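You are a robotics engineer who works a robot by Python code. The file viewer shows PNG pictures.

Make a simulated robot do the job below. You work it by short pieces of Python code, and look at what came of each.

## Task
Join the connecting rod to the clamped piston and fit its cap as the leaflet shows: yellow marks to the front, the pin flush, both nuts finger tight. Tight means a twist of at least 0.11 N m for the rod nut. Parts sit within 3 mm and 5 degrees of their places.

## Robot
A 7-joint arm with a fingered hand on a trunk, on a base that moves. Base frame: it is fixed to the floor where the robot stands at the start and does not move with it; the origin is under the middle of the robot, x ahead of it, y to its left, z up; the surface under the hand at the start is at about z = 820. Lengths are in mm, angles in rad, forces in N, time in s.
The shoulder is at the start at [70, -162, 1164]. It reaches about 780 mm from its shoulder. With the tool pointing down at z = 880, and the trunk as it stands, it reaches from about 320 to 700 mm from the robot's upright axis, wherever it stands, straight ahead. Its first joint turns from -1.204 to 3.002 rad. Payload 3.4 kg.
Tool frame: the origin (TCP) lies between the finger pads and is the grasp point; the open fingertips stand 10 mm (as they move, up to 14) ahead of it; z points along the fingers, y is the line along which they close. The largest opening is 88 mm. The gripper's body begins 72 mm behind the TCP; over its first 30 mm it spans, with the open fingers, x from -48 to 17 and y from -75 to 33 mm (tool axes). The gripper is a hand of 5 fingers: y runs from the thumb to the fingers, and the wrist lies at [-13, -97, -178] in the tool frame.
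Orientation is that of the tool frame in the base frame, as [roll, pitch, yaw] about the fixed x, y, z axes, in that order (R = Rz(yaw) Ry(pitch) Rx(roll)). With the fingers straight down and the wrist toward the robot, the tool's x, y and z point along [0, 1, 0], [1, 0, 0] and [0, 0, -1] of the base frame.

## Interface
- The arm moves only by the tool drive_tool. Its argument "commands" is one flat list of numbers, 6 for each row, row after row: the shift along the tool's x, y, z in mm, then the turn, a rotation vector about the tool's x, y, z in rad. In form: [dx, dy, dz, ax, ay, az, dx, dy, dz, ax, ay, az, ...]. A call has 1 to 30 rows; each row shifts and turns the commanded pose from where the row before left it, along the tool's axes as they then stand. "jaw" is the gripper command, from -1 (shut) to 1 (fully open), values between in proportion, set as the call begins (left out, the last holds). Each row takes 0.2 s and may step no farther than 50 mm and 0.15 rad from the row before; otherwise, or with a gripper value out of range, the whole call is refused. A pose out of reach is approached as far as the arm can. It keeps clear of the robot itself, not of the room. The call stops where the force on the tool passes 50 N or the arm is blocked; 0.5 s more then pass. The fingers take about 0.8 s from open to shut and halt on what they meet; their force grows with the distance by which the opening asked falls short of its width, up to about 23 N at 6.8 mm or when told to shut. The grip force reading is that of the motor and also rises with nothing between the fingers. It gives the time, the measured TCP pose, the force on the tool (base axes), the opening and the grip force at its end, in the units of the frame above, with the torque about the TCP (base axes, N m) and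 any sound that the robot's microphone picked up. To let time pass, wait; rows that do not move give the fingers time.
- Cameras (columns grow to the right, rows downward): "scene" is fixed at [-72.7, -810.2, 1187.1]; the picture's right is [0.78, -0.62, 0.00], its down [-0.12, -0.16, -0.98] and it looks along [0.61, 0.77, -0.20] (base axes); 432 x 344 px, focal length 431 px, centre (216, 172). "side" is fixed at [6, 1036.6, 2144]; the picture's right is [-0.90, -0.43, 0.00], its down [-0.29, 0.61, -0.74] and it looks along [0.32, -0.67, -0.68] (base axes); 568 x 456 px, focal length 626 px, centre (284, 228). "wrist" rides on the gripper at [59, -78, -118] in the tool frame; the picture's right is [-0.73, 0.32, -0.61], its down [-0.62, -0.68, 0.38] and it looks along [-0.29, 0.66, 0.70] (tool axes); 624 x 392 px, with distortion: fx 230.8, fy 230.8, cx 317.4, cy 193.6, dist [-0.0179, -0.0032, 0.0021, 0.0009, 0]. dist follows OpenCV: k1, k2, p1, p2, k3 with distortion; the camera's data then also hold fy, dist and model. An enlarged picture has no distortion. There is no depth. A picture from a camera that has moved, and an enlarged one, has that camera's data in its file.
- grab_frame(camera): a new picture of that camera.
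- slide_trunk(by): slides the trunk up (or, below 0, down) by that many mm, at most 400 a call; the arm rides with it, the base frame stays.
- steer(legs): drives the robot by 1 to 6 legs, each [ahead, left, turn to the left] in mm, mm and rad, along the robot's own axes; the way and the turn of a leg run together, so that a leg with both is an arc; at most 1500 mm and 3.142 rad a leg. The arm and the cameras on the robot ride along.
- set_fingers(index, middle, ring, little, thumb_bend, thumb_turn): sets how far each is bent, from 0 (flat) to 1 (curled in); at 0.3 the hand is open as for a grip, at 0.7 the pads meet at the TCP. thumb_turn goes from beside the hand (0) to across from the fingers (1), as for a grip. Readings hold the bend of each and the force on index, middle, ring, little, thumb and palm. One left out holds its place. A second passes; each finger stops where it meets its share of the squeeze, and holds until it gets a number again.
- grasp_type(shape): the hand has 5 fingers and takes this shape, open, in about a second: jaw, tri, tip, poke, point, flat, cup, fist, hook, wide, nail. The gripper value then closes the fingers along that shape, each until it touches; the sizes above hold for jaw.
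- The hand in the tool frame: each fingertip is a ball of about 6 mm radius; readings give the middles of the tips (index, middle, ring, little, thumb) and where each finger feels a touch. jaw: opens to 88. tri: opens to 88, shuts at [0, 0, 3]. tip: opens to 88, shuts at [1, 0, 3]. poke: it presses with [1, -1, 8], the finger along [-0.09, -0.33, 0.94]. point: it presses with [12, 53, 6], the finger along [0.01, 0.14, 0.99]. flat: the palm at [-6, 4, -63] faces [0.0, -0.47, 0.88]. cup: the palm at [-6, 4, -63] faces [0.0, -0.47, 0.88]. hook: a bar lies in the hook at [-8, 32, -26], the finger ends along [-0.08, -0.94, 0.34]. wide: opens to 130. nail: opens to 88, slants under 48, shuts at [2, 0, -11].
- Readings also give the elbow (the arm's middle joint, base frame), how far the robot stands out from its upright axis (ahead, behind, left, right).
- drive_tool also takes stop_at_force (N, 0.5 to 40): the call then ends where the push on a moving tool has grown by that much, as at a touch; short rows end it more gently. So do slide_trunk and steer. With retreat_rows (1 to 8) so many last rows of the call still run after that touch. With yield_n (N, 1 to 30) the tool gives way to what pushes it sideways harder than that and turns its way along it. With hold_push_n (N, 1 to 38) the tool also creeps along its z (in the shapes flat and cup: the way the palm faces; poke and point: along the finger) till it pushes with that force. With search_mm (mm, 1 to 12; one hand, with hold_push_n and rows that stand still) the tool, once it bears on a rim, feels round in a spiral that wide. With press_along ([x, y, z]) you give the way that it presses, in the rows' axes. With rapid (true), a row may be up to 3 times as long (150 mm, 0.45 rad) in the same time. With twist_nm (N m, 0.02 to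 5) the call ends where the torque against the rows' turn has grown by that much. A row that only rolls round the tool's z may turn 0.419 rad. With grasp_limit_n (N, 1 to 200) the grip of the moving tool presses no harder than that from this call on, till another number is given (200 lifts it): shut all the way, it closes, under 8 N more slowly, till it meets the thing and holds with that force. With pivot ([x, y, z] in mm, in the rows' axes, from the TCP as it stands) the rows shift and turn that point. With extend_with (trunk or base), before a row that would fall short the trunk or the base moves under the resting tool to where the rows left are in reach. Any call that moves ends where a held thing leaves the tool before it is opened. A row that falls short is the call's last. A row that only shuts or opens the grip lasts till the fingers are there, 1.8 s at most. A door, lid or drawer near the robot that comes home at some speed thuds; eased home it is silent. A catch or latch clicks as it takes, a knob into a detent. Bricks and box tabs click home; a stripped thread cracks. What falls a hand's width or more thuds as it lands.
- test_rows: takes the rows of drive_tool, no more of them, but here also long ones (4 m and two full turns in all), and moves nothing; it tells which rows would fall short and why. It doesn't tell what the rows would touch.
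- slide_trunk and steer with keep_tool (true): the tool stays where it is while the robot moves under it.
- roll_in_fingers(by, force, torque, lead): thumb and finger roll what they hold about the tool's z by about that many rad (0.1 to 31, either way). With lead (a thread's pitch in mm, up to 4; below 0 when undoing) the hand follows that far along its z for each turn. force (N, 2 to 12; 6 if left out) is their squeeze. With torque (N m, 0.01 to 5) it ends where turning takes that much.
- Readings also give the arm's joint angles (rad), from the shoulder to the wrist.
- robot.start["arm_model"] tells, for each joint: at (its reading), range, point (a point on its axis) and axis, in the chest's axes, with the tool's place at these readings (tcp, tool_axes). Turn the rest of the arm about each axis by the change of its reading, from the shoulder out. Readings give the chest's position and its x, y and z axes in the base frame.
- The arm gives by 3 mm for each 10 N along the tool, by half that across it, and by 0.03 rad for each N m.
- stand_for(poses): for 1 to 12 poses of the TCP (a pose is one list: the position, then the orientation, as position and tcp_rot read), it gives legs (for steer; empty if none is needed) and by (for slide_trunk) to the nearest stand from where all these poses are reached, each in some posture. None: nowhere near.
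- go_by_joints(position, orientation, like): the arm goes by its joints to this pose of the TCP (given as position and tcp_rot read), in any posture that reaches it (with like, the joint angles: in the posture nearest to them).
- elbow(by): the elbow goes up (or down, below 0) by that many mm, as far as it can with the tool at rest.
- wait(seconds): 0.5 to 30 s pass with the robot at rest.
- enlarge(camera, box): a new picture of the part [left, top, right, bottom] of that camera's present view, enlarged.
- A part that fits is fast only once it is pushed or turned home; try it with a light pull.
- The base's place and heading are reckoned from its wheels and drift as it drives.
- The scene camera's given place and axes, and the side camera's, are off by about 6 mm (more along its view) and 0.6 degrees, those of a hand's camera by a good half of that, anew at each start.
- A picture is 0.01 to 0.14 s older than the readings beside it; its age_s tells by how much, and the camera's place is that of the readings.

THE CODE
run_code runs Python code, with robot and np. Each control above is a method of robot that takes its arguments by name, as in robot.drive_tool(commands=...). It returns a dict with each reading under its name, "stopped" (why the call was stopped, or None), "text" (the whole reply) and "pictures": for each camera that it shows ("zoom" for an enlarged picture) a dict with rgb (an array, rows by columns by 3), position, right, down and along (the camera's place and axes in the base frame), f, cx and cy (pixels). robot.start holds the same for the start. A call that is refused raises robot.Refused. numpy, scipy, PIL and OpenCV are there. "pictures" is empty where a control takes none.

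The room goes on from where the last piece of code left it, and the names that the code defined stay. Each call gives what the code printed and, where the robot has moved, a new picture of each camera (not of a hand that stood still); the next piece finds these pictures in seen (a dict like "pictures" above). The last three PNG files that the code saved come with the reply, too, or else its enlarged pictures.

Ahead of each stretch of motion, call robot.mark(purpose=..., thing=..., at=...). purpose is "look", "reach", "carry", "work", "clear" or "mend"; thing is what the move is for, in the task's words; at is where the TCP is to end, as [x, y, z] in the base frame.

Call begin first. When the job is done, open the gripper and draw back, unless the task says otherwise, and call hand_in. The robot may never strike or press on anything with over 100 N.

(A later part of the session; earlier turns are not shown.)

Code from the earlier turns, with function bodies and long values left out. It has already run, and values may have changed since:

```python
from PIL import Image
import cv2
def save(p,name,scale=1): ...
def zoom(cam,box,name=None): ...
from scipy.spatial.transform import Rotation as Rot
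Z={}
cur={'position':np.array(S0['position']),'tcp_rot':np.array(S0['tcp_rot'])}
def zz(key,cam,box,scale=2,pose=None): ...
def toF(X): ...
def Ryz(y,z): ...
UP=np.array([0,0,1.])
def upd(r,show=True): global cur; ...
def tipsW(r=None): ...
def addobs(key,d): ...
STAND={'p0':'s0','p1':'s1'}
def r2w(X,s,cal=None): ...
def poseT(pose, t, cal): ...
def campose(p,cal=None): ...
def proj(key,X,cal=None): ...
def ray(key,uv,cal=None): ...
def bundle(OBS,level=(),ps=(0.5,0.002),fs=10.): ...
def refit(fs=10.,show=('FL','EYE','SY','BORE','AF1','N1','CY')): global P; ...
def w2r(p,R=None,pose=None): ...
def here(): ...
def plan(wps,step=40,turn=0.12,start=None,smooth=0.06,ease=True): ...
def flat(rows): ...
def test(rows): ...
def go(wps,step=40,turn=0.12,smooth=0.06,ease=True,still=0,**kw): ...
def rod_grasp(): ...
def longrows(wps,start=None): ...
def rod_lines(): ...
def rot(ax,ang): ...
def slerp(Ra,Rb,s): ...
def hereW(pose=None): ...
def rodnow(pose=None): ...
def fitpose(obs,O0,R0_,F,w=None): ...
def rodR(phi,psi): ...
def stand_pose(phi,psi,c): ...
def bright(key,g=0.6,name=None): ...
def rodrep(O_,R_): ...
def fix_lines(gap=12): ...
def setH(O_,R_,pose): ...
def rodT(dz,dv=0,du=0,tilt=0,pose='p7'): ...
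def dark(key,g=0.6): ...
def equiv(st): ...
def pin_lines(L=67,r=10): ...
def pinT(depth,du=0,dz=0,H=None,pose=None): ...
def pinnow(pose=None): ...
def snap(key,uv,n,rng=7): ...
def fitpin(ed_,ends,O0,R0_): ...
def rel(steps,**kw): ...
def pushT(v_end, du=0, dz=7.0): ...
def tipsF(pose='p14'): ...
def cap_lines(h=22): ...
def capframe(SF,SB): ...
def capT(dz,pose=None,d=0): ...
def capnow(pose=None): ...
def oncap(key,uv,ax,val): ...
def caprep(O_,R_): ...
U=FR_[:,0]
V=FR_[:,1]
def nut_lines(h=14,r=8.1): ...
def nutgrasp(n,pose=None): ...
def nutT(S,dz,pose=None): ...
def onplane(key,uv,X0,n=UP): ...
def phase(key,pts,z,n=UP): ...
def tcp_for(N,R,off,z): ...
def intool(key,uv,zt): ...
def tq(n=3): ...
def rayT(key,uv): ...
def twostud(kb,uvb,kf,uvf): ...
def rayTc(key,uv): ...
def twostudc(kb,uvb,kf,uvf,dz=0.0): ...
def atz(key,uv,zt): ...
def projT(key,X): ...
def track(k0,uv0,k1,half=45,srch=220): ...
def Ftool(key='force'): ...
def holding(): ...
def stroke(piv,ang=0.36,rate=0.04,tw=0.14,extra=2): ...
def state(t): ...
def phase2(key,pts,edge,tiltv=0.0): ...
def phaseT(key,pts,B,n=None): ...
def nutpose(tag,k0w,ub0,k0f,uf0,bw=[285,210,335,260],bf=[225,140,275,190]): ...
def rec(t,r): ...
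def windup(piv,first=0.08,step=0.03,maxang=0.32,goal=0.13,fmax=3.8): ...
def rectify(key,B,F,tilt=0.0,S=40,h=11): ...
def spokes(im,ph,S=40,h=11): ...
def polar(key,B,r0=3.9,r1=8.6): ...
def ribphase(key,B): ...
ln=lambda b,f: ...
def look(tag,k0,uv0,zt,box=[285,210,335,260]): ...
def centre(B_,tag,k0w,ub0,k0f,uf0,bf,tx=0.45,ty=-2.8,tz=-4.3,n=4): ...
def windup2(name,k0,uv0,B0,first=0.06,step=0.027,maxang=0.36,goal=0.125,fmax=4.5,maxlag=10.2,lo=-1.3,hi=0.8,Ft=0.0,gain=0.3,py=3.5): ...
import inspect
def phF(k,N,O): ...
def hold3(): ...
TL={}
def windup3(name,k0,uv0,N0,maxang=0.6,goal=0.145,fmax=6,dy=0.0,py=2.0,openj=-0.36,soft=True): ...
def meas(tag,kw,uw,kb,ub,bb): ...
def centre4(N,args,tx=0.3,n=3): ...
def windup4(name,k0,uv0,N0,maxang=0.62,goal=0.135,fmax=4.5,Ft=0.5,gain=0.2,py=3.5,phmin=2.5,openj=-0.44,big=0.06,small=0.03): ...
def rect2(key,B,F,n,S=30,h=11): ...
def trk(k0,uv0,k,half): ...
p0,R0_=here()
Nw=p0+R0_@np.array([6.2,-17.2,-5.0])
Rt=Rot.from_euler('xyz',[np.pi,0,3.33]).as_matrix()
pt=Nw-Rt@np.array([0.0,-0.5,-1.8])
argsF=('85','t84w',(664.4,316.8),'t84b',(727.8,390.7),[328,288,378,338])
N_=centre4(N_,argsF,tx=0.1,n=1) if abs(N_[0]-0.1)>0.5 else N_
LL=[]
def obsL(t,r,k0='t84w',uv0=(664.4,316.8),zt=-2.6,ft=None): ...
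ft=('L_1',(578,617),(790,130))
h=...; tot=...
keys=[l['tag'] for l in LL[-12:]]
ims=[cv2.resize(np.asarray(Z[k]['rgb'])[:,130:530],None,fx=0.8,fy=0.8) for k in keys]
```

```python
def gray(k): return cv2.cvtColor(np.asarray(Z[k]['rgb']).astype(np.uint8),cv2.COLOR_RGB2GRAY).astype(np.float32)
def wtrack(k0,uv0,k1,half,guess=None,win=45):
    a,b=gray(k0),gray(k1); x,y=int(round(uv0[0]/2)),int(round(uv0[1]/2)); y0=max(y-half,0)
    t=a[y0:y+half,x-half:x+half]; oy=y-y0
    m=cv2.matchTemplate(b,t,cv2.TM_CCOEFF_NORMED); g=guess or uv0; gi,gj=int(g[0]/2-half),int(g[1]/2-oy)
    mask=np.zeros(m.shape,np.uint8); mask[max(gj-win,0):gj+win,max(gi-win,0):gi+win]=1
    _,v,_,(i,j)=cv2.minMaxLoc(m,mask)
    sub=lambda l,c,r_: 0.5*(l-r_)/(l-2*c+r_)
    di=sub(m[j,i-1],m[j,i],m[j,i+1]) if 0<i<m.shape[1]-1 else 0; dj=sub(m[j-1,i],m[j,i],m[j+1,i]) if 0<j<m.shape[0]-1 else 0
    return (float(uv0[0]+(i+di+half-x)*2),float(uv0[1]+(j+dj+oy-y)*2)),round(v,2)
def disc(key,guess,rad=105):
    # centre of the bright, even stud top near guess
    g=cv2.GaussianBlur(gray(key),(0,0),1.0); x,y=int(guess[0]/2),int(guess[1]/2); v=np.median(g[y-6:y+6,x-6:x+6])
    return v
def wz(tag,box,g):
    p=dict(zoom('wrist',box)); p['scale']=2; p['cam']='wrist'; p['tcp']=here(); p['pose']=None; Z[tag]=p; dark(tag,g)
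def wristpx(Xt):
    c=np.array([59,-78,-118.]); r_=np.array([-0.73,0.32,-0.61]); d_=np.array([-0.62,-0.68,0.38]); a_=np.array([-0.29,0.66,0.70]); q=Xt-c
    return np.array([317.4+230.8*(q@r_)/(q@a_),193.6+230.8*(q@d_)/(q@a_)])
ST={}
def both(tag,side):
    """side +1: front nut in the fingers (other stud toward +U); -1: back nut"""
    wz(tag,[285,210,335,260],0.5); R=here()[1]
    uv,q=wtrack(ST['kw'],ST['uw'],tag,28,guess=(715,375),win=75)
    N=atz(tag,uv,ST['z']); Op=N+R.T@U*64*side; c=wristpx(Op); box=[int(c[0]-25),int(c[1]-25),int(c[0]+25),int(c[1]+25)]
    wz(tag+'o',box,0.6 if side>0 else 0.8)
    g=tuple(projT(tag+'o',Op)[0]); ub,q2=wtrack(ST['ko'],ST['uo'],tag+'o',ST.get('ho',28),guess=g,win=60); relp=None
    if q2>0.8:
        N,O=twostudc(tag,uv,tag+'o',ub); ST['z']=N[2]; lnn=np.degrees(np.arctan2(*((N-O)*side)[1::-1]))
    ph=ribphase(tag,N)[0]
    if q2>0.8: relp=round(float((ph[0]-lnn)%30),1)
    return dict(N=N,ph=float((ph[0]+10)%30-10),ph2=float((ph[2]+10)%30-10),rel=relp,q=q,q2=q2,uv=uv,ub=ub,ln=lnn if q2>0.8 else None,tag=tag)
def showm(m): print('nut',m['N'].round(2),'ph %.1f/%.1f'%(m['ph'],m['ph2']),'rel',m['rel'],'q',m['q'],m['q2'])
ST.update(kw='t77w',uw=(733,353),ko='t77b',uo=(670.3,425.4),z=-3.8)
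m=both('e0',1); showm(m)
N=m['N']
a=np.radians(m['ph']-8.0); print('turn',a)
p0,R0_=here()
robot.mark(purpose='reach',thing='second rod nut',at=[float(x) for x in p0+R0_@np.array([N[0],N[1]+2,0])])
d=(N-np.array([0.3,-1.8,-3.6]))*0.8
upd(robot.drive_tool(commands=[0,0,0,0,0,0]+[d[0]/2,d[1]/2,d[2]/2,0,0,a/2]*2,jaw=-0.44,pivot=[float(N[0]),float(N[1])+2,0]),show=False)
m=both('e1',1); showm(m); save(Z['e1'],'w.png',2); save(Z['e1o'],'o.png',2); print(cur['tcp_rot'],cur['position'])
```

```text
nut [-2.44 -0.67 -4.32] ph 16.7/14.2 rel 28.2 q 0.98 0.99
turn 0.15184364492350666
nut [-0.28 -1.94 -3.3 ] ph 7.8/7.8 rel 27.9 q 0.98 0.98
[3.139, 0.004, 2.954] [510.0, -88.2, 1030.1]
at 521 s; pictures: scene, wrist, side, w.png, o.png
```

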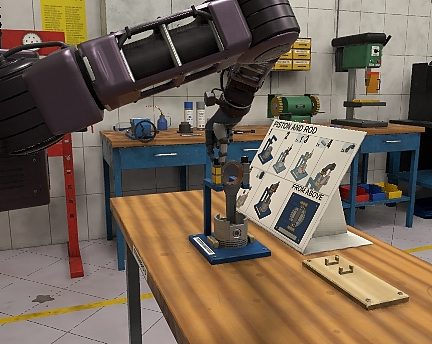

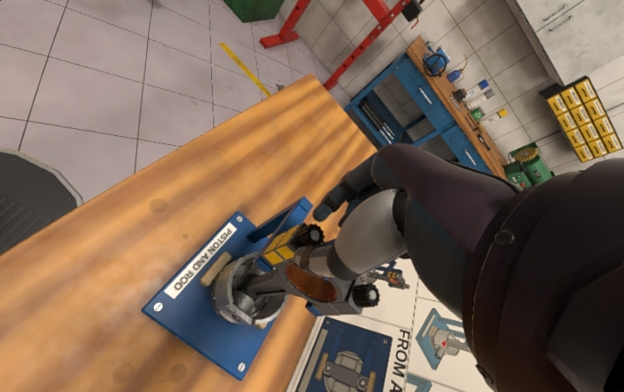

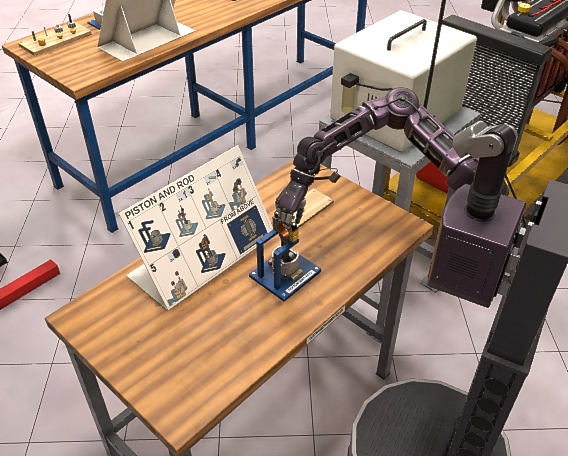

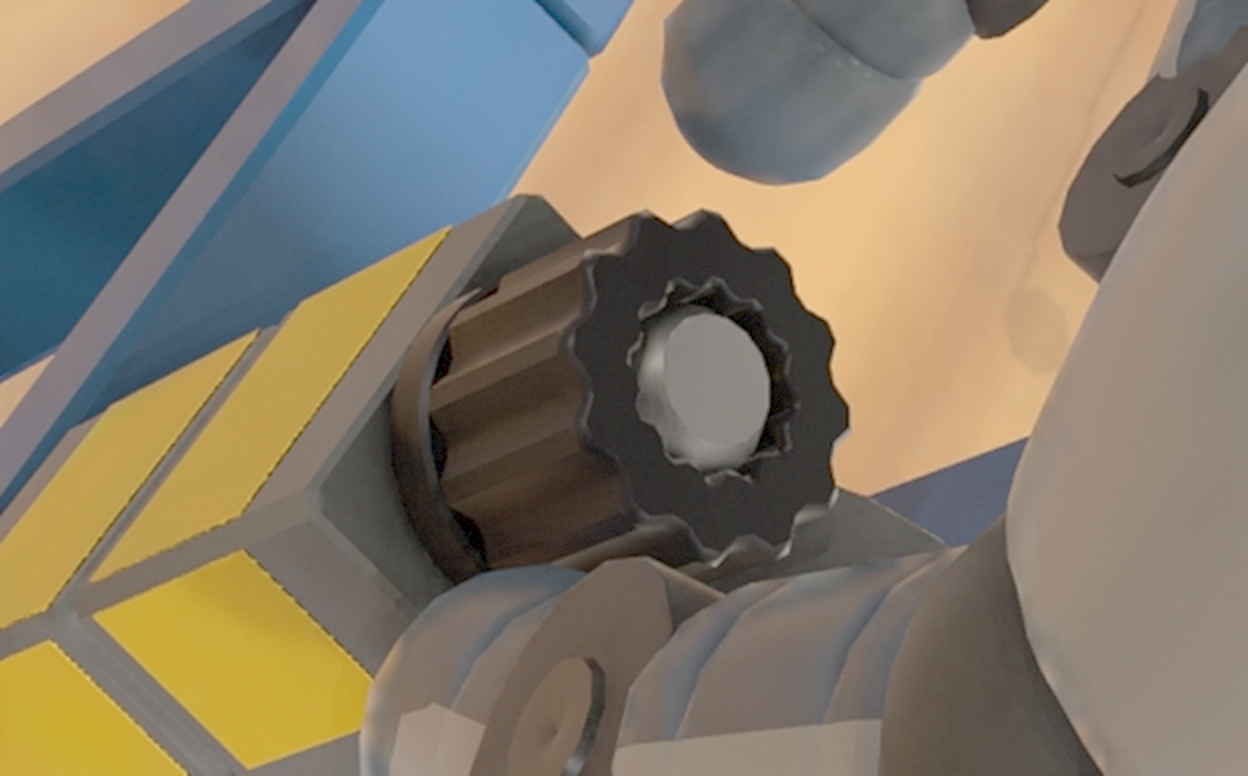

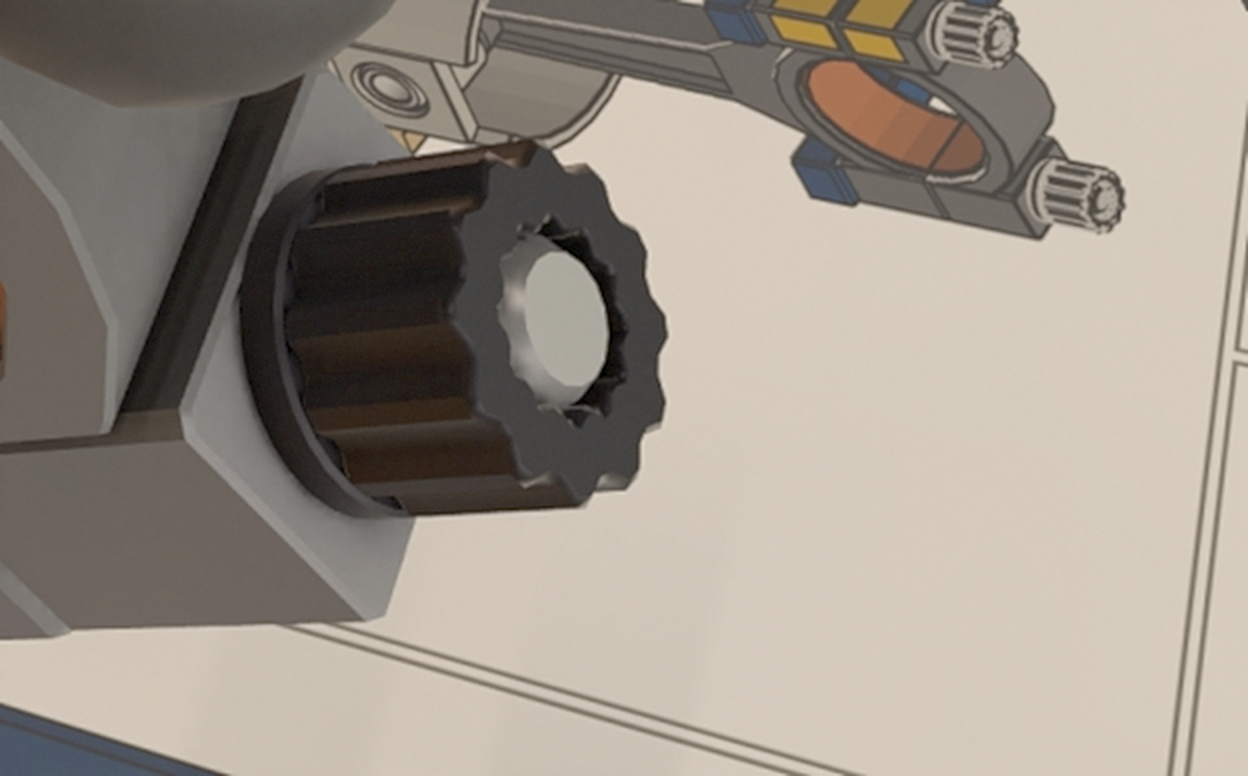

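```python
def obs5(name,t,r,side):
    upd(r,show=False); H=TL.setdefault(name,[]); tag='%s_%d'%(name,len(H)); f=cur['finger forces']; tp=cur['fingertips']
    if tp[0][1]-tp[4][1]<17: state(t); return None
    m=both(tag,side); th,q1=wtrack('B_0',(618,610),tag,42,win=35); ix,q2=wtrack('B_0',(800,130),tag,36,win=35)
    T_=atz(tag,th,-11)-m['N']; I_=atz(tag,ix,-8)-m['N']
    m.update(t=t,Tz=cur['wrist_torque'][2],F=Ftool('force'),i=I_[:2],th=T_[:2],mid=(I_[0]+T_[0])/2,yaw=cur['tcp_rot'][2]%(2*np.pi),cur=dict(cur),ff=(f[0],f[4])); H.append(m)
    print('%-6s t%.1f yaw %.3f Tz %5.2f F %s ff %.1f %.1f nut %s ph %.1f/%.1f rel %s i %s t %s mid %.2f q %.2f %.2f %.2f %.2f'%(t,cur['clock'],m['yaw'],m['Tz'],m['F'],f[0],f[4],m['N'].round(1),m['ph'],m['ph2'],m['rel'],I_[:2].round(1),T_[:2].round(1),m['mid'],m['q'],m['q2'],q1,q2),cur['stopped'] or '')
    return m
def windup5(name,side,goal=0.135,phstop=-2.0,mid0=3.8,yawmin=2.47,stages=(9,15,200),py=2.5,maxn=24,big=0.05,small=0.025):
    TL[name]=[]; H=TL[name]; ok=True; why='steps'
    for g in stages:
        h=obs5(name,'g%d'%g,robot.drive_tool(commands=[0,0,0,0,0,0]*2,jaw=-1,grasp_limit_n=g),side)
        if h is None or abs(h['N'][0])>1.8: ok=False; why='off at closing'; break
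    n0=len(H); tot=0
    while ok and len(H)-n0<maxn:
        Tm=np.mean([g['Tz'] for g in H[-2:]]); phm=np.mean([g['ph'] for g in H[-2:]]); a=big if (Tm<0.075 and phm>3) else small; n=int(np.ceil(a/0.031))
        dx=float(np.clip(-0.5*(h['mid']-mid0),-0.3,0.3))
        if dx*h['F'][0]<0 and abs(h['F'][0])>2.5: dx=0
        dy=float(np.clip(0.15*np.mean([g['F'][1] for g in H[-2:]]),-0.3,0.3))
        tot+=a; h=obs5(name,'%.3f'%tot,robot.drive_tool(commands=[dx/n,dy/n,0,0,0,a/n]*n,pivot=[0.0,float(h['N'][1])+py,0]),side)
        if h is None: ok=False; why='lost'; break
        if abs(h['F'][0])>4.5 or abs(h['mid']-mid0)>1.5: ok=False; why='slip'; break
        if len(H)-n0>=3 and np.mean([g['Tz'] for g in H[-3:]])>=goal: why='reached'; break
        if np.mean([g['ph'] for g in H[-2:]])<phstop+0.5 or h['ph']<phstop-0.7: why='crest'; break
        if h['yaw']<yawmin: why='yaw'; break
    print('end:',why)
    if ok and np.mean([g['Tz'] for g in H[-3:]])>0.08:
        tz=[]
        for i in range(5):
            upd(robot.wait(seconds=0.5),show=False); tz.append(cur['wrist_torque'][2])
            if not holding() or abs(Ftool('force')[0])>4: break
        print('held',tz,np.mean(tz).round(3),Ftool('mean force'))
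    tp=cur['fingertips']
    if tp[0][1]-tp[4][1]>17:
        upd(robot.drive_tool(commands=[0,0,-0.05,0,0,0]*3,jaw=-0.44,stop_at_force=10),show=False); state('opened')
        m=both(name+'_open',side); showm(m)
    else: print('LOST')
    ims=[cv2.resize(np.asarray(Z[g['tag']]['rgb'])[:,130:530],None,fx=0.8,fy=0.8) for g in H[-12:]]
    while len(ims)%4: ims.append(ims[0]*0)
    if ims: Image.fromarray(np.vstack([np.hstack(ims[i:i+4]) for i in range(0,len(ims),4)])).save('seq.png')
    return why
upd(robot.drive_tool(commands=[-0.55,0,0,0,0,0]),show=False); m=both('e2',1); showm(m)
if -0.15<m['N'][0]<0.9:
    robot.mark(purpose='work',thing='second rod nut',at=[float(x) for x in here()[0]])
    windup5('E',1)
```

```text
nut [ 0.09 -1.91 -3.68] ph 7.6/7.7 rel 27.8 q 0.98 0.98
g9     t522.7 yaw 2.954 Tz  0.00 F [-0.2 -0.7 -0.6] ff 8.0 7.7 nut [ 0.2 -2.1 -4. ] ph 7.4/7.2 rel 27.6 i [ 2.5 11.6] t [  4.3 -18.4] mid 3.37 q 0.98 0.98 0.79 0.98 
g15    t523.5 yaw 2.954 Tz -0.03 F [ 0.1 -0.  -0.4] ff 13.5 13.6 nut [ 0.4 -1.9 -4. ] ph 6.9/6.0 rel 27.1 i [ 2.5 11.3] t [  4.2 -17.5] mid 3.35 q 0.98 0.98 0.81 0.98 
g200   t524.0 yaw 2.954 Tz  0.00 F [ 0.2 -0.4 -0. ] ff 20.9 21.0 nut [ 0.2 -2.  -4. ] ph 7.2/5.9 rel 27.4 i [ 2.4 11.3] t [  4.2 -16.8] mid 3.30 q 0.97 0.98 0.82 0.98 
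0.050  t525.2 yaw 2.906 Tz -0.01 F [0.4 1.3 0.2] ff 22.5 21.5 nut [ 0.7 -2.  -3. ] ph 3.6/2.1 rel 26.4 i [ 3.  10.4] t [  4.3 -16.9] mid 3.67 q 0.96 0.97 0.82 0.98 
0.100  t526.0 yaw 2.860 Tz  0.04 F [1.7 1.9 0. ] ff 23.1 21.7 nut [-0.7 -2.2 -3.3] ph 0.3/-1.3 rel 25.8 i [ 3.1 10.7] t [  4.  -16.6] mid 3.56 q 0.97 0.96 0.82 0.98 
0.125  t526.4 yaw 2.833 Tz -0.01 F [ 1.5 -0.4  0.7] ff 22.5 22.1 nut [-0.1 -1.5 -3.1] ph -0.9/-1.9 rel 26.1 i [ 3.  10.7] t [  3.9 -16.7] mid 3.48 q 0.96 0.96 0.82 0.97 
0.150  t526.9 yaw 2.808 Tz  0.08 F [-0.  -0.6  0.4] ff 22.7 22.4 nut [-0.7 -1.7 -3.6] ph -0.7/-2.2 rel 27.6 i [ 3.2 10.8] t [  4.2 -16.6] mid 3.68 q 0.97 0.94 0.83 0.96 
0.175  t527.6 yaw 2.785 Tz  0.03 F [-0.3  0.3  0.1] ff 22.8 22.7 nut [-1.  -1.7 -3.3] ph -1.2/-3.2 rel 28.6 i [ 3.5 10.7] t [  4.1 -16.6] mid 3.85 q 0.96 0.93 0.82 0.95 
0.200  t528.3 yaw 2.762 Tz  0.10 F [-0.7  1.2  0.2] ff 24.2 23.6 nut [-0.8 -1.7 -3.7] ph -2.6/-4.2 rel 28.2 i [ 3.  10.9] t [  4.1 -16.4] mid 3.57 q 0.96 0.93 0.83 0.95 
end: crest
opened clk 529.8 stop None Tz 0.0 Ft [1.  0.3 0.4] yaw 2.758 ff 0.0 0.0 tips [-0.3, 18.8, 3.8] [0.1, -18.8, 2.4] touch None None
nut [-0.85 -1.31 -3.3 ] ph -2.3/-3.3 rel 28.9 q 0.97 0.92
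at 530 s; pictures: scene, wrist, side, seq.png
```

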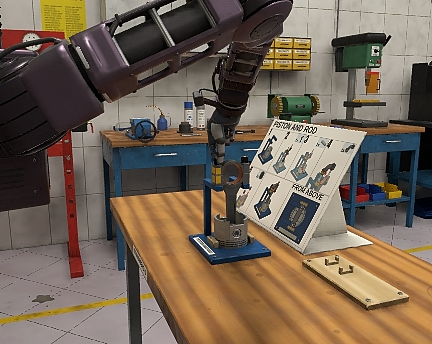

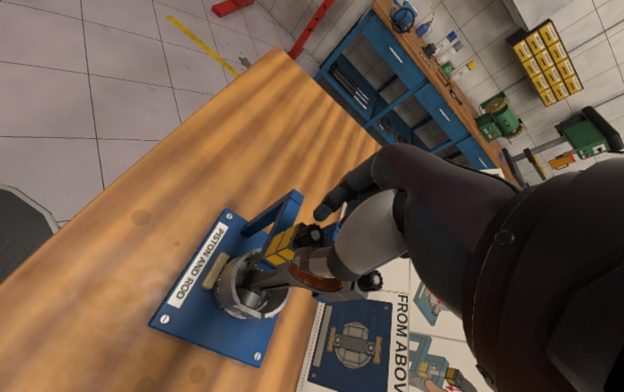

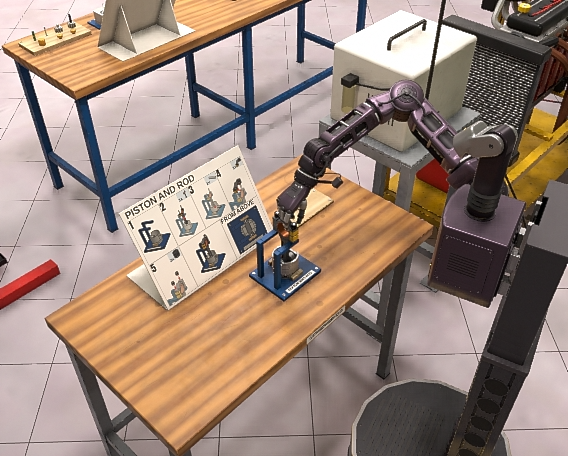

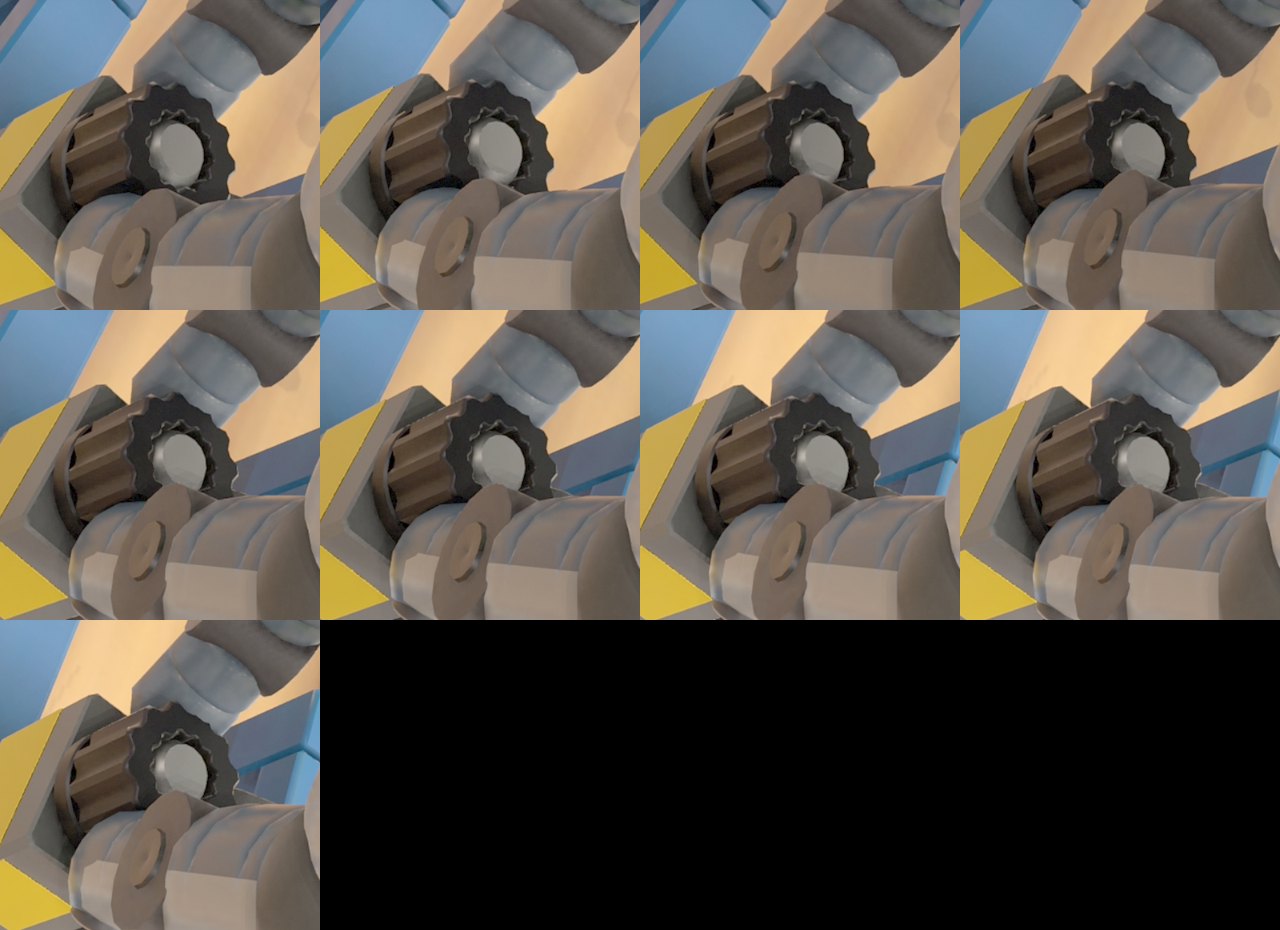

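```python
def samples(n,h):
    tz=[h['Tz']]; Fs=[h['F']]
    for i in range(n):
        upd(robot.wait(seconds=0.5),show=False); tz.append(cur['wrist_torque'][2]); Fs.append(Ftool('mean force'))
        if not holding() or abs(Fs[-1][0])>4.5: break
    h['tz']=tz; h['Tm']=float(np.mean(tz)); h['Fm']=np.mean(Fs[1:],0) if n else h['F']
    if n: print('        T',tz,'mean %.3f'%h['Tm'],'F',np.round(h['Fm'],1))
def windup6(name,side,goal=0.13,phstop=-10.5,mid0=4.4,yawmin=2.47,stages=(12,200),py=2.5,maxn=16,big=0.04,small=0.02,phs=-2):
    TL[name]=[]; H=TL[name]; ok=True; why='steps'
    for g in stages:
        h=obs5(name,'g%d'%g,robot.drive_tool(commands=[0,0,0,0,0,0]*2,jaw=-1,grasp_limit_n=g),side)
        if h is None or abs(h['mid']-mid0)>1.6: ok=False; why='off at closing'; break
        samples(0,h)
    n0=len(H); tot=0
    while ok and len(H)-n0<maxn:
        a=big if (h['Tm']<0.06 and h['ph']>phs-3) else small; n=int(np.ceil(a/0.031))
        dx=float(np.clip(-0.5*(h['mid']-mid0),-0.25,0.25)) if len(H)>n0 else 0
        if dx*h['Fm'][0]<0 and abs(h['Fm'][0])>2.0: dx=0
        dy=float(np.clip(0.15*h['Fm'][1],-0.3,0.3))
        tot+=a; h=obs5(name,'%.3f'%tot,robot.drive_tool(commands=[dx/n,dy/n,0,0,0,a/n]*n,pivot=[0.0,float(h['N'][1])+py,0]),side)
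        if h is None: ok=False; why='lost'; break
        if abs(h['F'][0])>4.5 or abs(h['mid']-mid0)>1.4: ok=False; why='slip'; break
        samples(2 if (h['ph']<phs or h['Tz']>0.06) else 0,h)
        if not holding() or abs(h['Fm'][0])>4: ok=False; why='slip2'; break
        if h['Tm']>=goal-0.008 and len(h['tz'])>1:
            tz=list(h['tz']); h['Tz']=tz[-1]; samples(4,h); h['tz']=tz+h['tz'][1:]; h['Tm']=float(np.mean(h['tz'])); print('        all %.3f'%h['Tm'])
            if h['Tm']>=goal: why='reached'; break
        if np.mean([g['ph'] for g in H[-2:]])<phstop+0.5: why='crest'; break
        if h['yaw']<yawmin: why='yaw'; break
    print('end:',why); tp=cur['fingertips']
    if tp[0][1]-tp[4][1]>17:
        upd(robot.drive_tool(commands=[0,0,-0.05,0,0,0]*3,jaw=-0.44,stop_at_force=10),show=False); state('opened')
        m=both(name+'_open',side); showm(m)
    else: print('LOST')
    ims=[cv2.resize(np.asarray(Z[g['tag']]['rgb'])[:,130:530],None,fx=0.8,fy=0.8) for g in H[-12:]]
    while len(ims)%4: ims.append(ims[0]*0)
    if ims: Image.fromarray(np.vstack([np.hstack(ims[i:i+4]) for i in range(0,len(ims),4)])).save('seq.png')
    return why
src=inspect.getsource(both).replace('(ph[0]+10)%30-10','(ph[0]+17)%30-17').replace('(ph[2]+10)%30-10','(ph[2]+17)%30-17'); exec(src,globals())
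m=both('f0',1); showm(m); save(Z['f0o'],'o.png',2); print(m['ub'])
ST.update(ko='f0o',uo=m['ub'],ho=24)
windup6('F',1)
```

```text
nut [-0.85 -1.3  -3.3 ] ph -2.3/-3.3 rel 28.9 q 0.97 0.92
(573.5386962890625, 352.27801513671875)
g12    t531.2 yaw 2.758 Tz  0.01 F [ 0.1 -1.3 -0.3] ff 5.3 5.7 nut [-1.2 -0.8 -3.3] ph -2.7/-2.9 rel 28.4 i [ 3.3 11.6] t [  5.8 -19.1] mid 4.60 q 0.97 0.99 0.80 0.94 
g200   t532.1 yaw 2.758 Tz -0.06 F [ 0.5 -0.5  0.3] ff 9.5 10.8 nut [-1.5 -0.7 -2.7] ph -2.4/-2.8 rel 28.7 i [ 4.5 10.2] t [  6.5 -18.4] mid 5.52 q 0.97 0.99 0.80 0.95 
0.040  t533.1 yaw 2.721 Tz -0.03 F [ 3.6 -0.2  0.2] ff 20.5 20.5 nut [-2.8 -0.5 -2.4] ph -0.4/-1.3 rel 2.9 i [5.5 9.8] t [  7.9 -17. ] mid 6.69 q 0.83 0.99 0.82 0.94 
end: slip
opened clk 534.8 stop None Tz 0.02 Ft [ 0.3 -0.7 -0.1] yaw 2.721 ff 0.1 0.1 tips [-0.1, 18.7, 3.5] [0.5, -18.4, 3.2] touch None None
nut [-1.57 -1.33 -3.  ] ph -4.8/-5.8 rel 28.9 q 0.98 0.98
at 535 s; pictures: scene, wrist, side, o.png, seq.png
```

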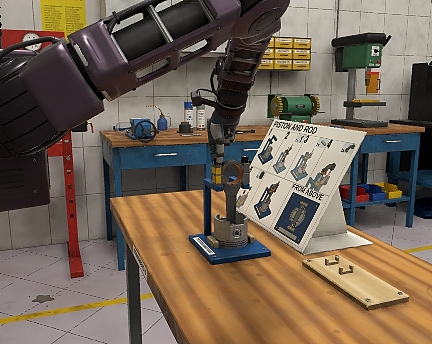

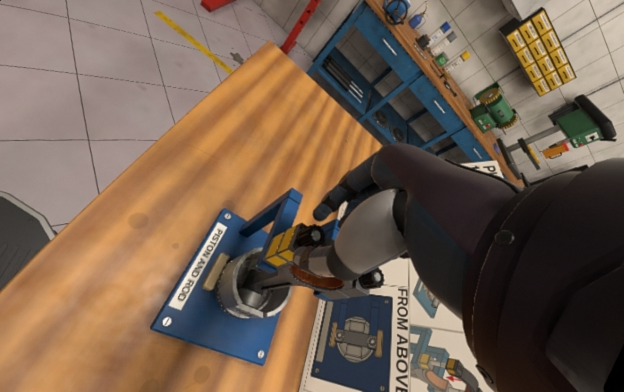

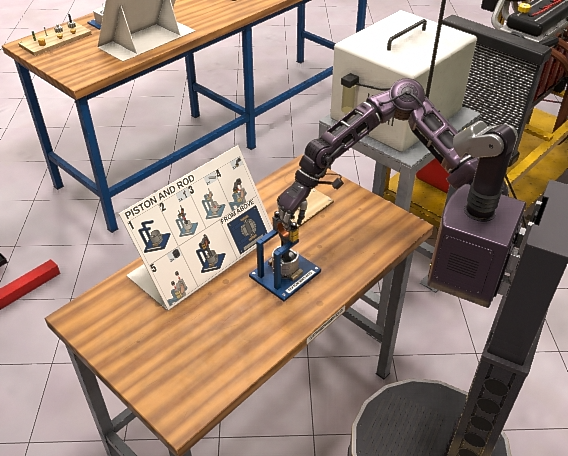

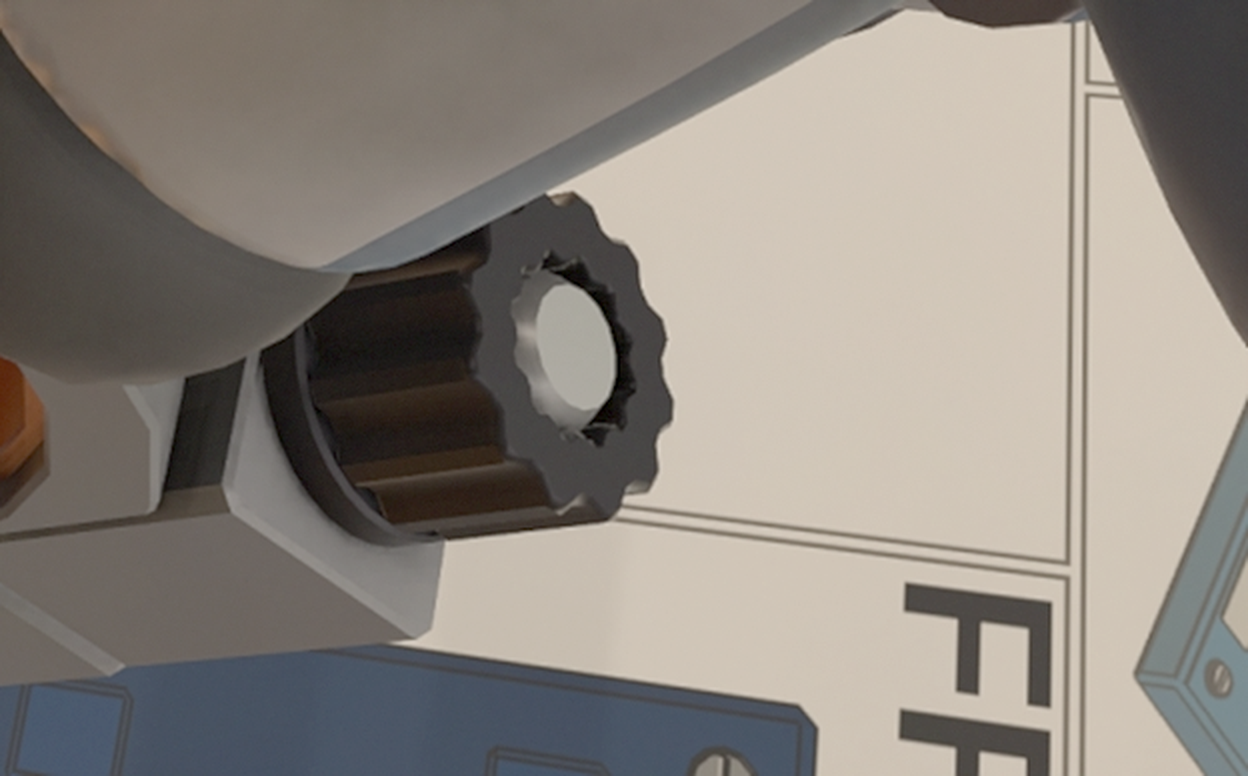

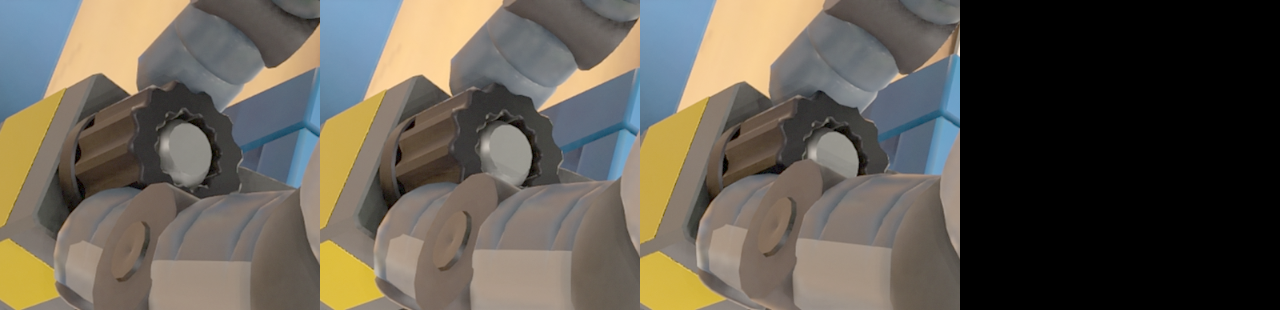

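```python
def setup(side,tag,ph_t=8.0,tx=0.2,ty=-1.8,tz=-3.6,m=None):
    m=m or both(tag,side); N=m['N']; a=np.radians(m['ph']-ph_t); d=(N-np.array([tx,ty,tz]))*0.85
    if abs(a)>0.02:
        n=int(np.ceil(abs(a)/0.09))
        upd(robot.drive_tool(commands=[float(d[0]/n),float(d[1]/n),float(d[2]/n),0,0,float(a/n)]*n,jaw=-0.44,pivot=[float(N[0]),float(N[1]),0]),show=False)
        m=both(tag,side); showm(m)
    for it in range(3):
        d=m['N']-np.array([tx,ty,tz])
        if abs(d[0])<0.25 and abs(d[1])<1.0 and -0.7<d[2]<0.9: break
        upd(robot.drive_tool(commands=[float(d[0]*0.7) if abs(d[0])>0.15 else 0,float(d[1]*0.7) if abs(d[1])>0.7 else 0,float(d[2]*0.7) if abs(d[2])>0.5 else 0,0,0,0]),show=False)
        m=both(tag,side); showm(m)
    return m
def brisk(name,side,ang=0.21,twist=0.16,rows=1):
    TL[name]=[]; H=TL[name]; ok=True
    for g,n in ((9,2),(200,3)):
        h=obs5(name,'g%d'%g,robot.drive_tool(commands=[0,0,0,0,0,0]*n,jaw=-1,grasp_limit_n=g),side)
        if h is None or not 2.6<h['mid']<4.3: ok=False; print('off centre'); break
    if ok and min(h['ff'])<18:
        h=obs5(name,'more',robot.drive_tool(commands=[0,0,0,0,0,0]*2),side); ok=h is not None and 2.6<h['mid']<4.3 and min(h['ff'])>=18
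    if ok:
        r=robot.drive_tool(commands=[0,0,0,0,0,ang/rows]*rows,twist_nm=twist); h=obs5(name,'brisk',r,side)
    tp=cur['fingertips']
    if tp[0][1]-tp[4][1]>17:
        upd(robot.drive_tool(commands=[0,0,-0.05,0,0,0]*3,jaw=-0.44,stop_at_force=10),show=False); state('opened')
        m=both(name+'_open',side); showm(m)
    else: print('LOST'); m=None
    ims=[cv2.resize(np.asarray(Z[g['tag']]['rgb'])[:,130:530],None,fx=0.8,fy=0.8) for g in H[-12:]]
    while len(ims)%4: ims.append(ims[0]*0)
    if ims: Image.fromarray(np.vstack([np.hstack(ims[i:i+4]) for i in range(0,len(ims),4)])).save('seq.png')
    return m
ST.update(ko='e1o',uo=(566,318),ho=28)
print(wtrack('t77b',(670.3,425.4),'e1o',28,guess=(566,318),win=60))
ST['uo']=wtrack('t77b',(670.3,425.4),'e1o',28,guess=(566,318),win=60)[0]
robot.mark(purpose='reach',thing='second rod nut',at=[float(x) for x in here()[0]])
m=setup(1,'g0')
if abs(m['N'][0]-0.2)<0.35 and 6<m['ph']<10.5:
    robot.mark(purpose='work',thing='second rod nut',at=[float(x) for x in here()[0]])
    m2=brisk('G',1)
```

```text
((566.1069946289062, 322.1820068359375), 0.98)
nut [ 1.75 -2.09 -3.81] ph 7.1/7.4 rel 28.4 q 0.98 0.99
nut [ 0.7  -1.55 -3.71] ph 7.5/7.5 rel 29.0 q 0.98 1.0
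nut [ 0.43 -1.46 -3.48] ph 7.2/7.3 rel 28.7 q 0.98 1.0
g9     t539.4 yaw 2.936 Tz  0.04 F [-1.4 -2.4  0.9] ff 7.6 9.0 nut [-0.2 -1.7 -3.7] ph 6.3/5.9 rel 27.4 i [ 2.9 11. ] t [  4.9 -18.1] mid 3.87 q 0.98 0.99 0.81 0.98 
g200   t540.2 yaw 2.936 Tz -0.04 F [-1.6 -1.8  0.5] ff 21.7 23.4 nut [-0.2 -1.3 -3.8] ph 6.2/5.5 rel 27.3 i [ 3.3 10.7] t [  4.7 -16.6] mid 3.98 q 0.97 1.00 0.83 0.99 
brisk  t540.9 yaw 2.730 Tz  0.02 F [-0.3  0.3 -0.4] ff 22.6 22.7 nut [-1.8 -1.1 -3.8] ph -4.3/-6.0 rel 28.7 i [ 4.6 10.3] t [  3.6 -16.6] mid 4.07 q 0.96 0.94 0.78 0.94 
opened clk 542.6 stop None Tz 0.0 Ft [-0.6 -0.6  0.2] yaw 2.732 ff 0.0 0.0 tips [-0.3, 17.4, 3.0] [0.2, -18.9, 3.5] touch None None
nut [-1.72 -0.83 -2.92] ph -3.9/-5.1 rel 29.1 q 0.97 0.94
at 543 s; pictures: scene, wrist, side, seq.png
```

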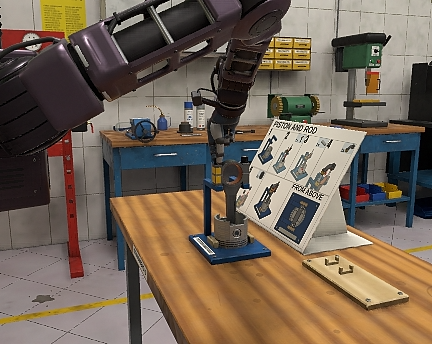

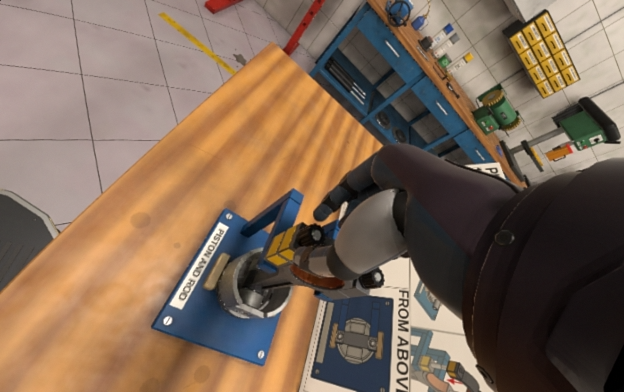

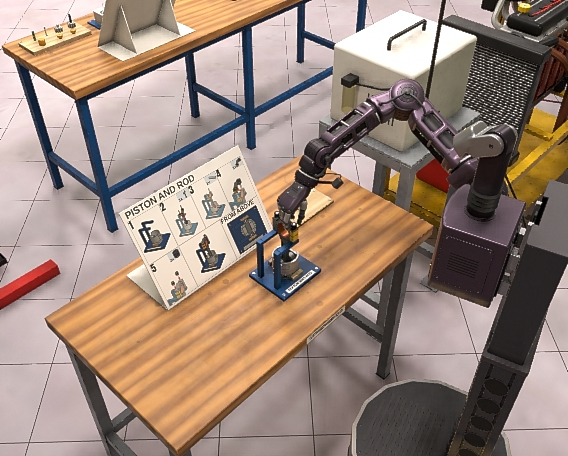

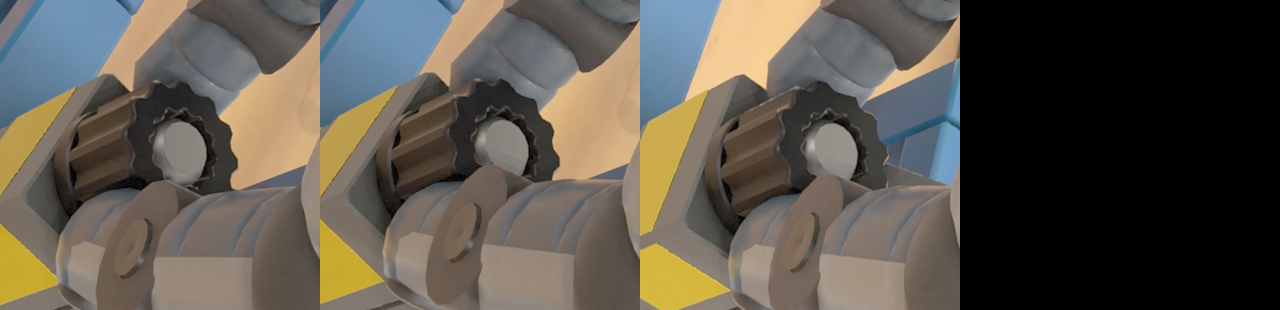

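```python
def find(o,d=0,path=''):
    if d>3: return
    if isinstance(o,str):
        if 'fingers rolled' in o or 'slip' in o: print(path,'::',[l for l in o.split('\n') if any(w in l for w in('roll','slip','stroke','stop','clock'))])
    elif isinstance(o,dict):
        for k,v in list(o.items()):
            if k not in('rgb','pictures'): find(v,d+1,path+'/'+str(k))
    elif isinstance(o,(list,tuple)) and len(o)<60:
        for i,v in enumerate(o): find(v,d+1,path+'/%d'%i)
for k,v in list(globals().items()):
    if not k.startswith('__') and k not in('Z','robot','src'): find(v,0,k)
import linecache
hits=[]
for fn,e in linecache.cache.items():
    if len(e)==4 and not fn.startswith('/usr') and 'site-packages' not in fn:
        for l in e[2]:
            if 'roll_in_fingers' in l: hits.append((fn,l.strip()[:230]))
for h_ in hits: print(h_)
print(robot.roll_in_fingers.__doc__)
```

```text
('code85', 'r=upd(robot.roll_in_fingers(by=12.6,lead=1.1,torque=0.15,force=6))')
('code86', 'r=upd(robot.roll_in_fingers(by=31,lead=1.1,torque=0.16,force=6))')
('code87', 'r=upd(robot.roll_in_fingers(by=6.3,lead=0.8,torque=0.16,force=8))')
('code88', 'print(robot.roll_in_fingers.__doc__)')
('code126', "r=upd(robot.roll_in_fingers(by=1.2,lead=1.25,torque=0.125,force=12)); print(r['text'])")
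('code153', "r=robot.roll_in_fingers(by=9.4,force=6,lead=1.1); upd(r); print([l for l in r['text'].split('\\n') if 'roll' in l or 'stop' in l]); state('rolled')")
('code154', "r=robot.roll_in_fingers(by=22,force=6,lead=1.15); upd(r); print([l for l in r['text'].split('\\n') if 'roll' in l or 'stop' in l]); state('rolled')")
('code180', "if 'roll_in_fingers' in l: hits.append((fn,l.strip()[:230]))")
('code180', 'print(robot.roll_in_fingers.__doc__)')
None
at 543 s; pictures: none, as the robot has not moved
```

```python
ST.update(ko='f0o',uo=(573.5,352.3),ho=24)
m=both('h0',1); showm(m)
m=setup(1,'h0',ph_t=m['ph'],tx=0.3,ty=-1.0,tz=-3.3,m=m)
def shortroll(name,side,by=0.45,force=12,torque=0.125):
    kw=dict(by=by,force=force,lead=0.1)
    if torque: kw['torque']=torque
    r=robot.roll_in_fingers(**kw); upd(r,show=False)
    print([l for l in r['text'].split('\n') if any(w in l for w in('roll','slip','stroke','stop','clock','tcp_rot','finger','torque','touch'))])
    m=both(name,side); showm(m); save(Z[name],'w.png',2); return m
if abs(m['N'][0]-0.3)<0.4:
    robot.mark(purpose='work',thing='second rod nut',at=[float(x) for x in here()[0]])
    m2=shortroll('h1',1)
```

```text
nut [-1.71 -0.86 -2.95] ph -3.9/-5.1 rel 29.1 q 0.97 0.98
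nut [-1.21 -0.33 -3.1 ] ph -4.1/-5.1 rel 28.9 q 0.97 0.99
nut [ 1.28 -0.8  -2.84] ph -4.4/-4.8 rel 28.6 q 0.97 1.0
nut [ 0.69 -0.57 -3.5 ] ph -4.3/-5.1 rel 28.7 q 0.97 0.99
['clock: 588.8', 'tcp_rot: [3.123, 0.009, 3.121]', 'wrist_torque: [-0.01, 0.01, 0.0]', 'finger_force: 0.0', 'finger forces: [0.0, 0.1, 0.1, 0.1, 0.0, 0.1]', 'fingertips: [[0.7, 21.9, 3.9], [-7.7, -2.9, -39.7], [-20.8, -6.3, -47.1], [-30.3, -7.2, -51.7], [1.6, -21.8, 3.0]]', 'fingers rolled: 0.349', 'strokes: 3', 'stopped: it turns too hard, or the strokes slip, at about 0.01 N m']
nut [-2.54 -7.61 -3.5 ] ph -14.8/-10.7 rel None q 0.28 0.42
at 589 s; pictures: scene, wrist, side, w.png
```

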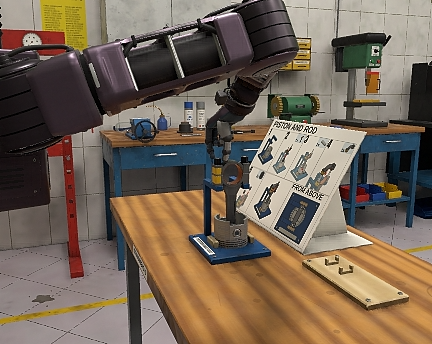

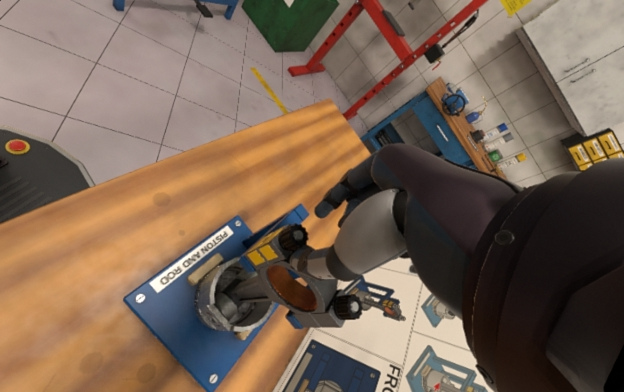

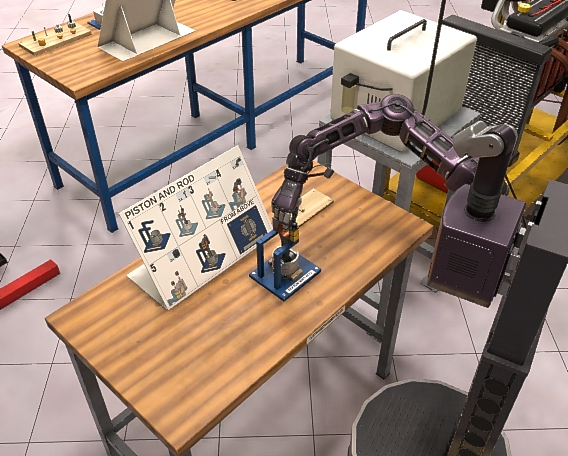

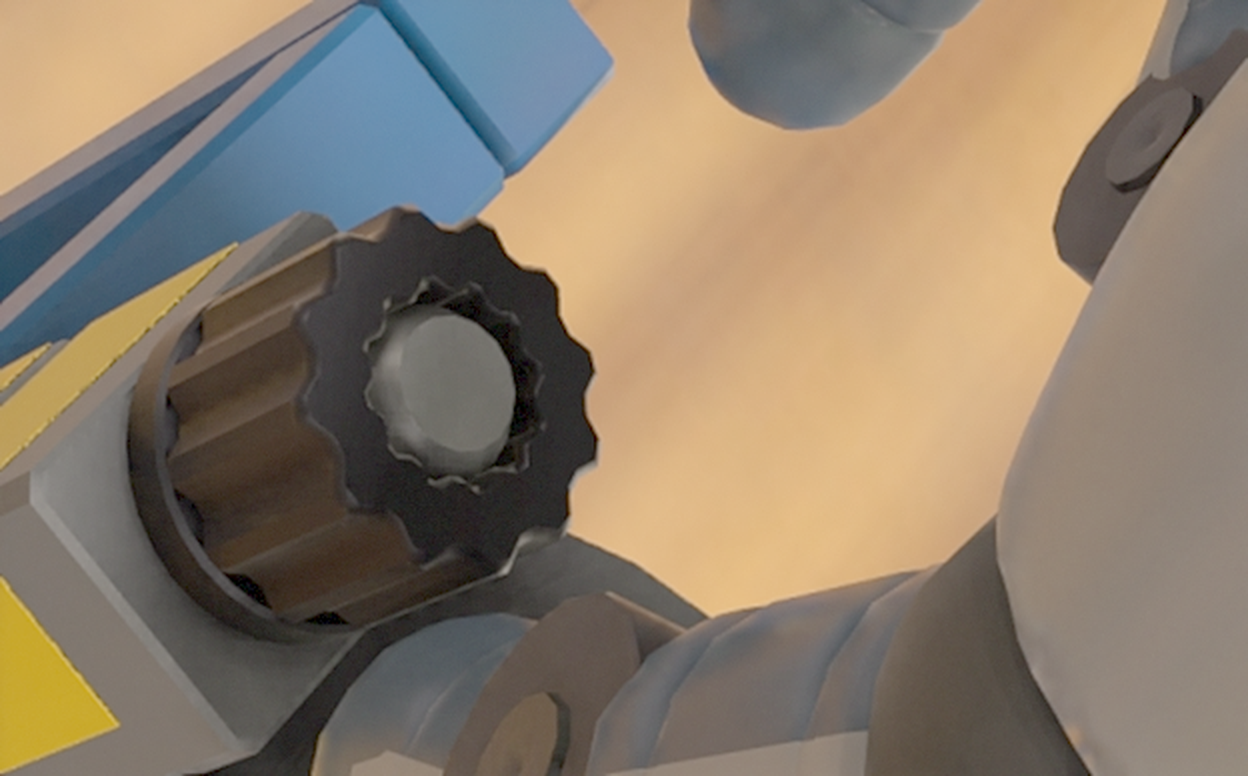

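```python
print(cur['text'])
STAND['p90']='s2'
zz('t90s','scene',[205,140,262,195],3,pose='p90'); zz('t90d','side',[262,195,312,250],2,pose='p90')
zz('t90w','wrist',[268,211,318,261],2,pose='p90'); dark('t90w',0.5); zz('t90b','wrist',[324,283,374,333],2,pose='p90'); dark('t90b',0.6)
a,q=track('t77w',(733,353),'t90w',half=30); b,q2=track('t77b',(670.3,425.4),'t90b',half=28); print(a,q,b,q2)
N,O=twostudc('t90w',a,'t90b',b); print(N,O,ribphase('t90w',N),phF('t90w',N,O))
p,R=here(); print(toF(p+R@N),toF(p+R@O))
save(Z['t90w'],'t90w.png',2); save(Z['t90s'],'t90s.png',3); save(Z['t90d'],'t90d.png',2)
```

```text
clock: 588.8
position: [518.3, -84.4, 1033.8]
tcp_rot: [3.123, 0.009, 3.121]
force: [0.6, -0.4, 0.2]
wrist_torque: [-0.01, 0.01, 0.0]
gripper_width: 28.1
finger_force: 0.0
shape: tip
bend: [0.55, 0.93, 0.95, 0.96, 0.58, 1.0]
finger forces: [0.0, 0.1, 0.1, 0.1, 0.0, 0.1]
fingertips: [[0.7, 21.9, 3.9], [-7.7, -2.9, -39.7], [-20.8, -6.3, -47.1], [-30.3, -7.2, -51.7], [1.6, -21.8, 3.0]]
joint angles: [1.901, 0.401, -1.918, 1.475, -0.778, 0.878, 2.321]
elbow: [351.3, -374.0, 1244.8]
trunk travel left (down, up): [-647.0, 293.0]
robot x, y, heading: [9.6, -99.9, -0.051]
stands out: [571.0, 261.0, 261.0, 332.0]
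chest position: [13.6, -101.4, 1160.4]
chest axes: [[0.9987, -0.0518, -0.0013], [0.0518, 0.9987, 0.0011], [0.0012, -0.0011, 1.0]]
fingers rolled: 0.349
strokes: 3
stopped: it turns too hard, or the strokes slip, at about 0.01 N m
(np.float32(724.5), np.float32(363.5)) 0.93 (np.float32(725.9), np.float32(363.6)) 0.98
[ 9.303 -7.958 -0.239] [-51.856 -26.814  -0.039] ([np.float64(15.3), np.float64(17.7), np.float64(16.1)], [np.float64(0.63), np.float64(0.33)]) 29.0
[ -25.708   -5.678 1033.808] [  38.29    -6.089 1033.808]
at 589 s; pictures: t90w.png, t90s.png, t90d.png
```

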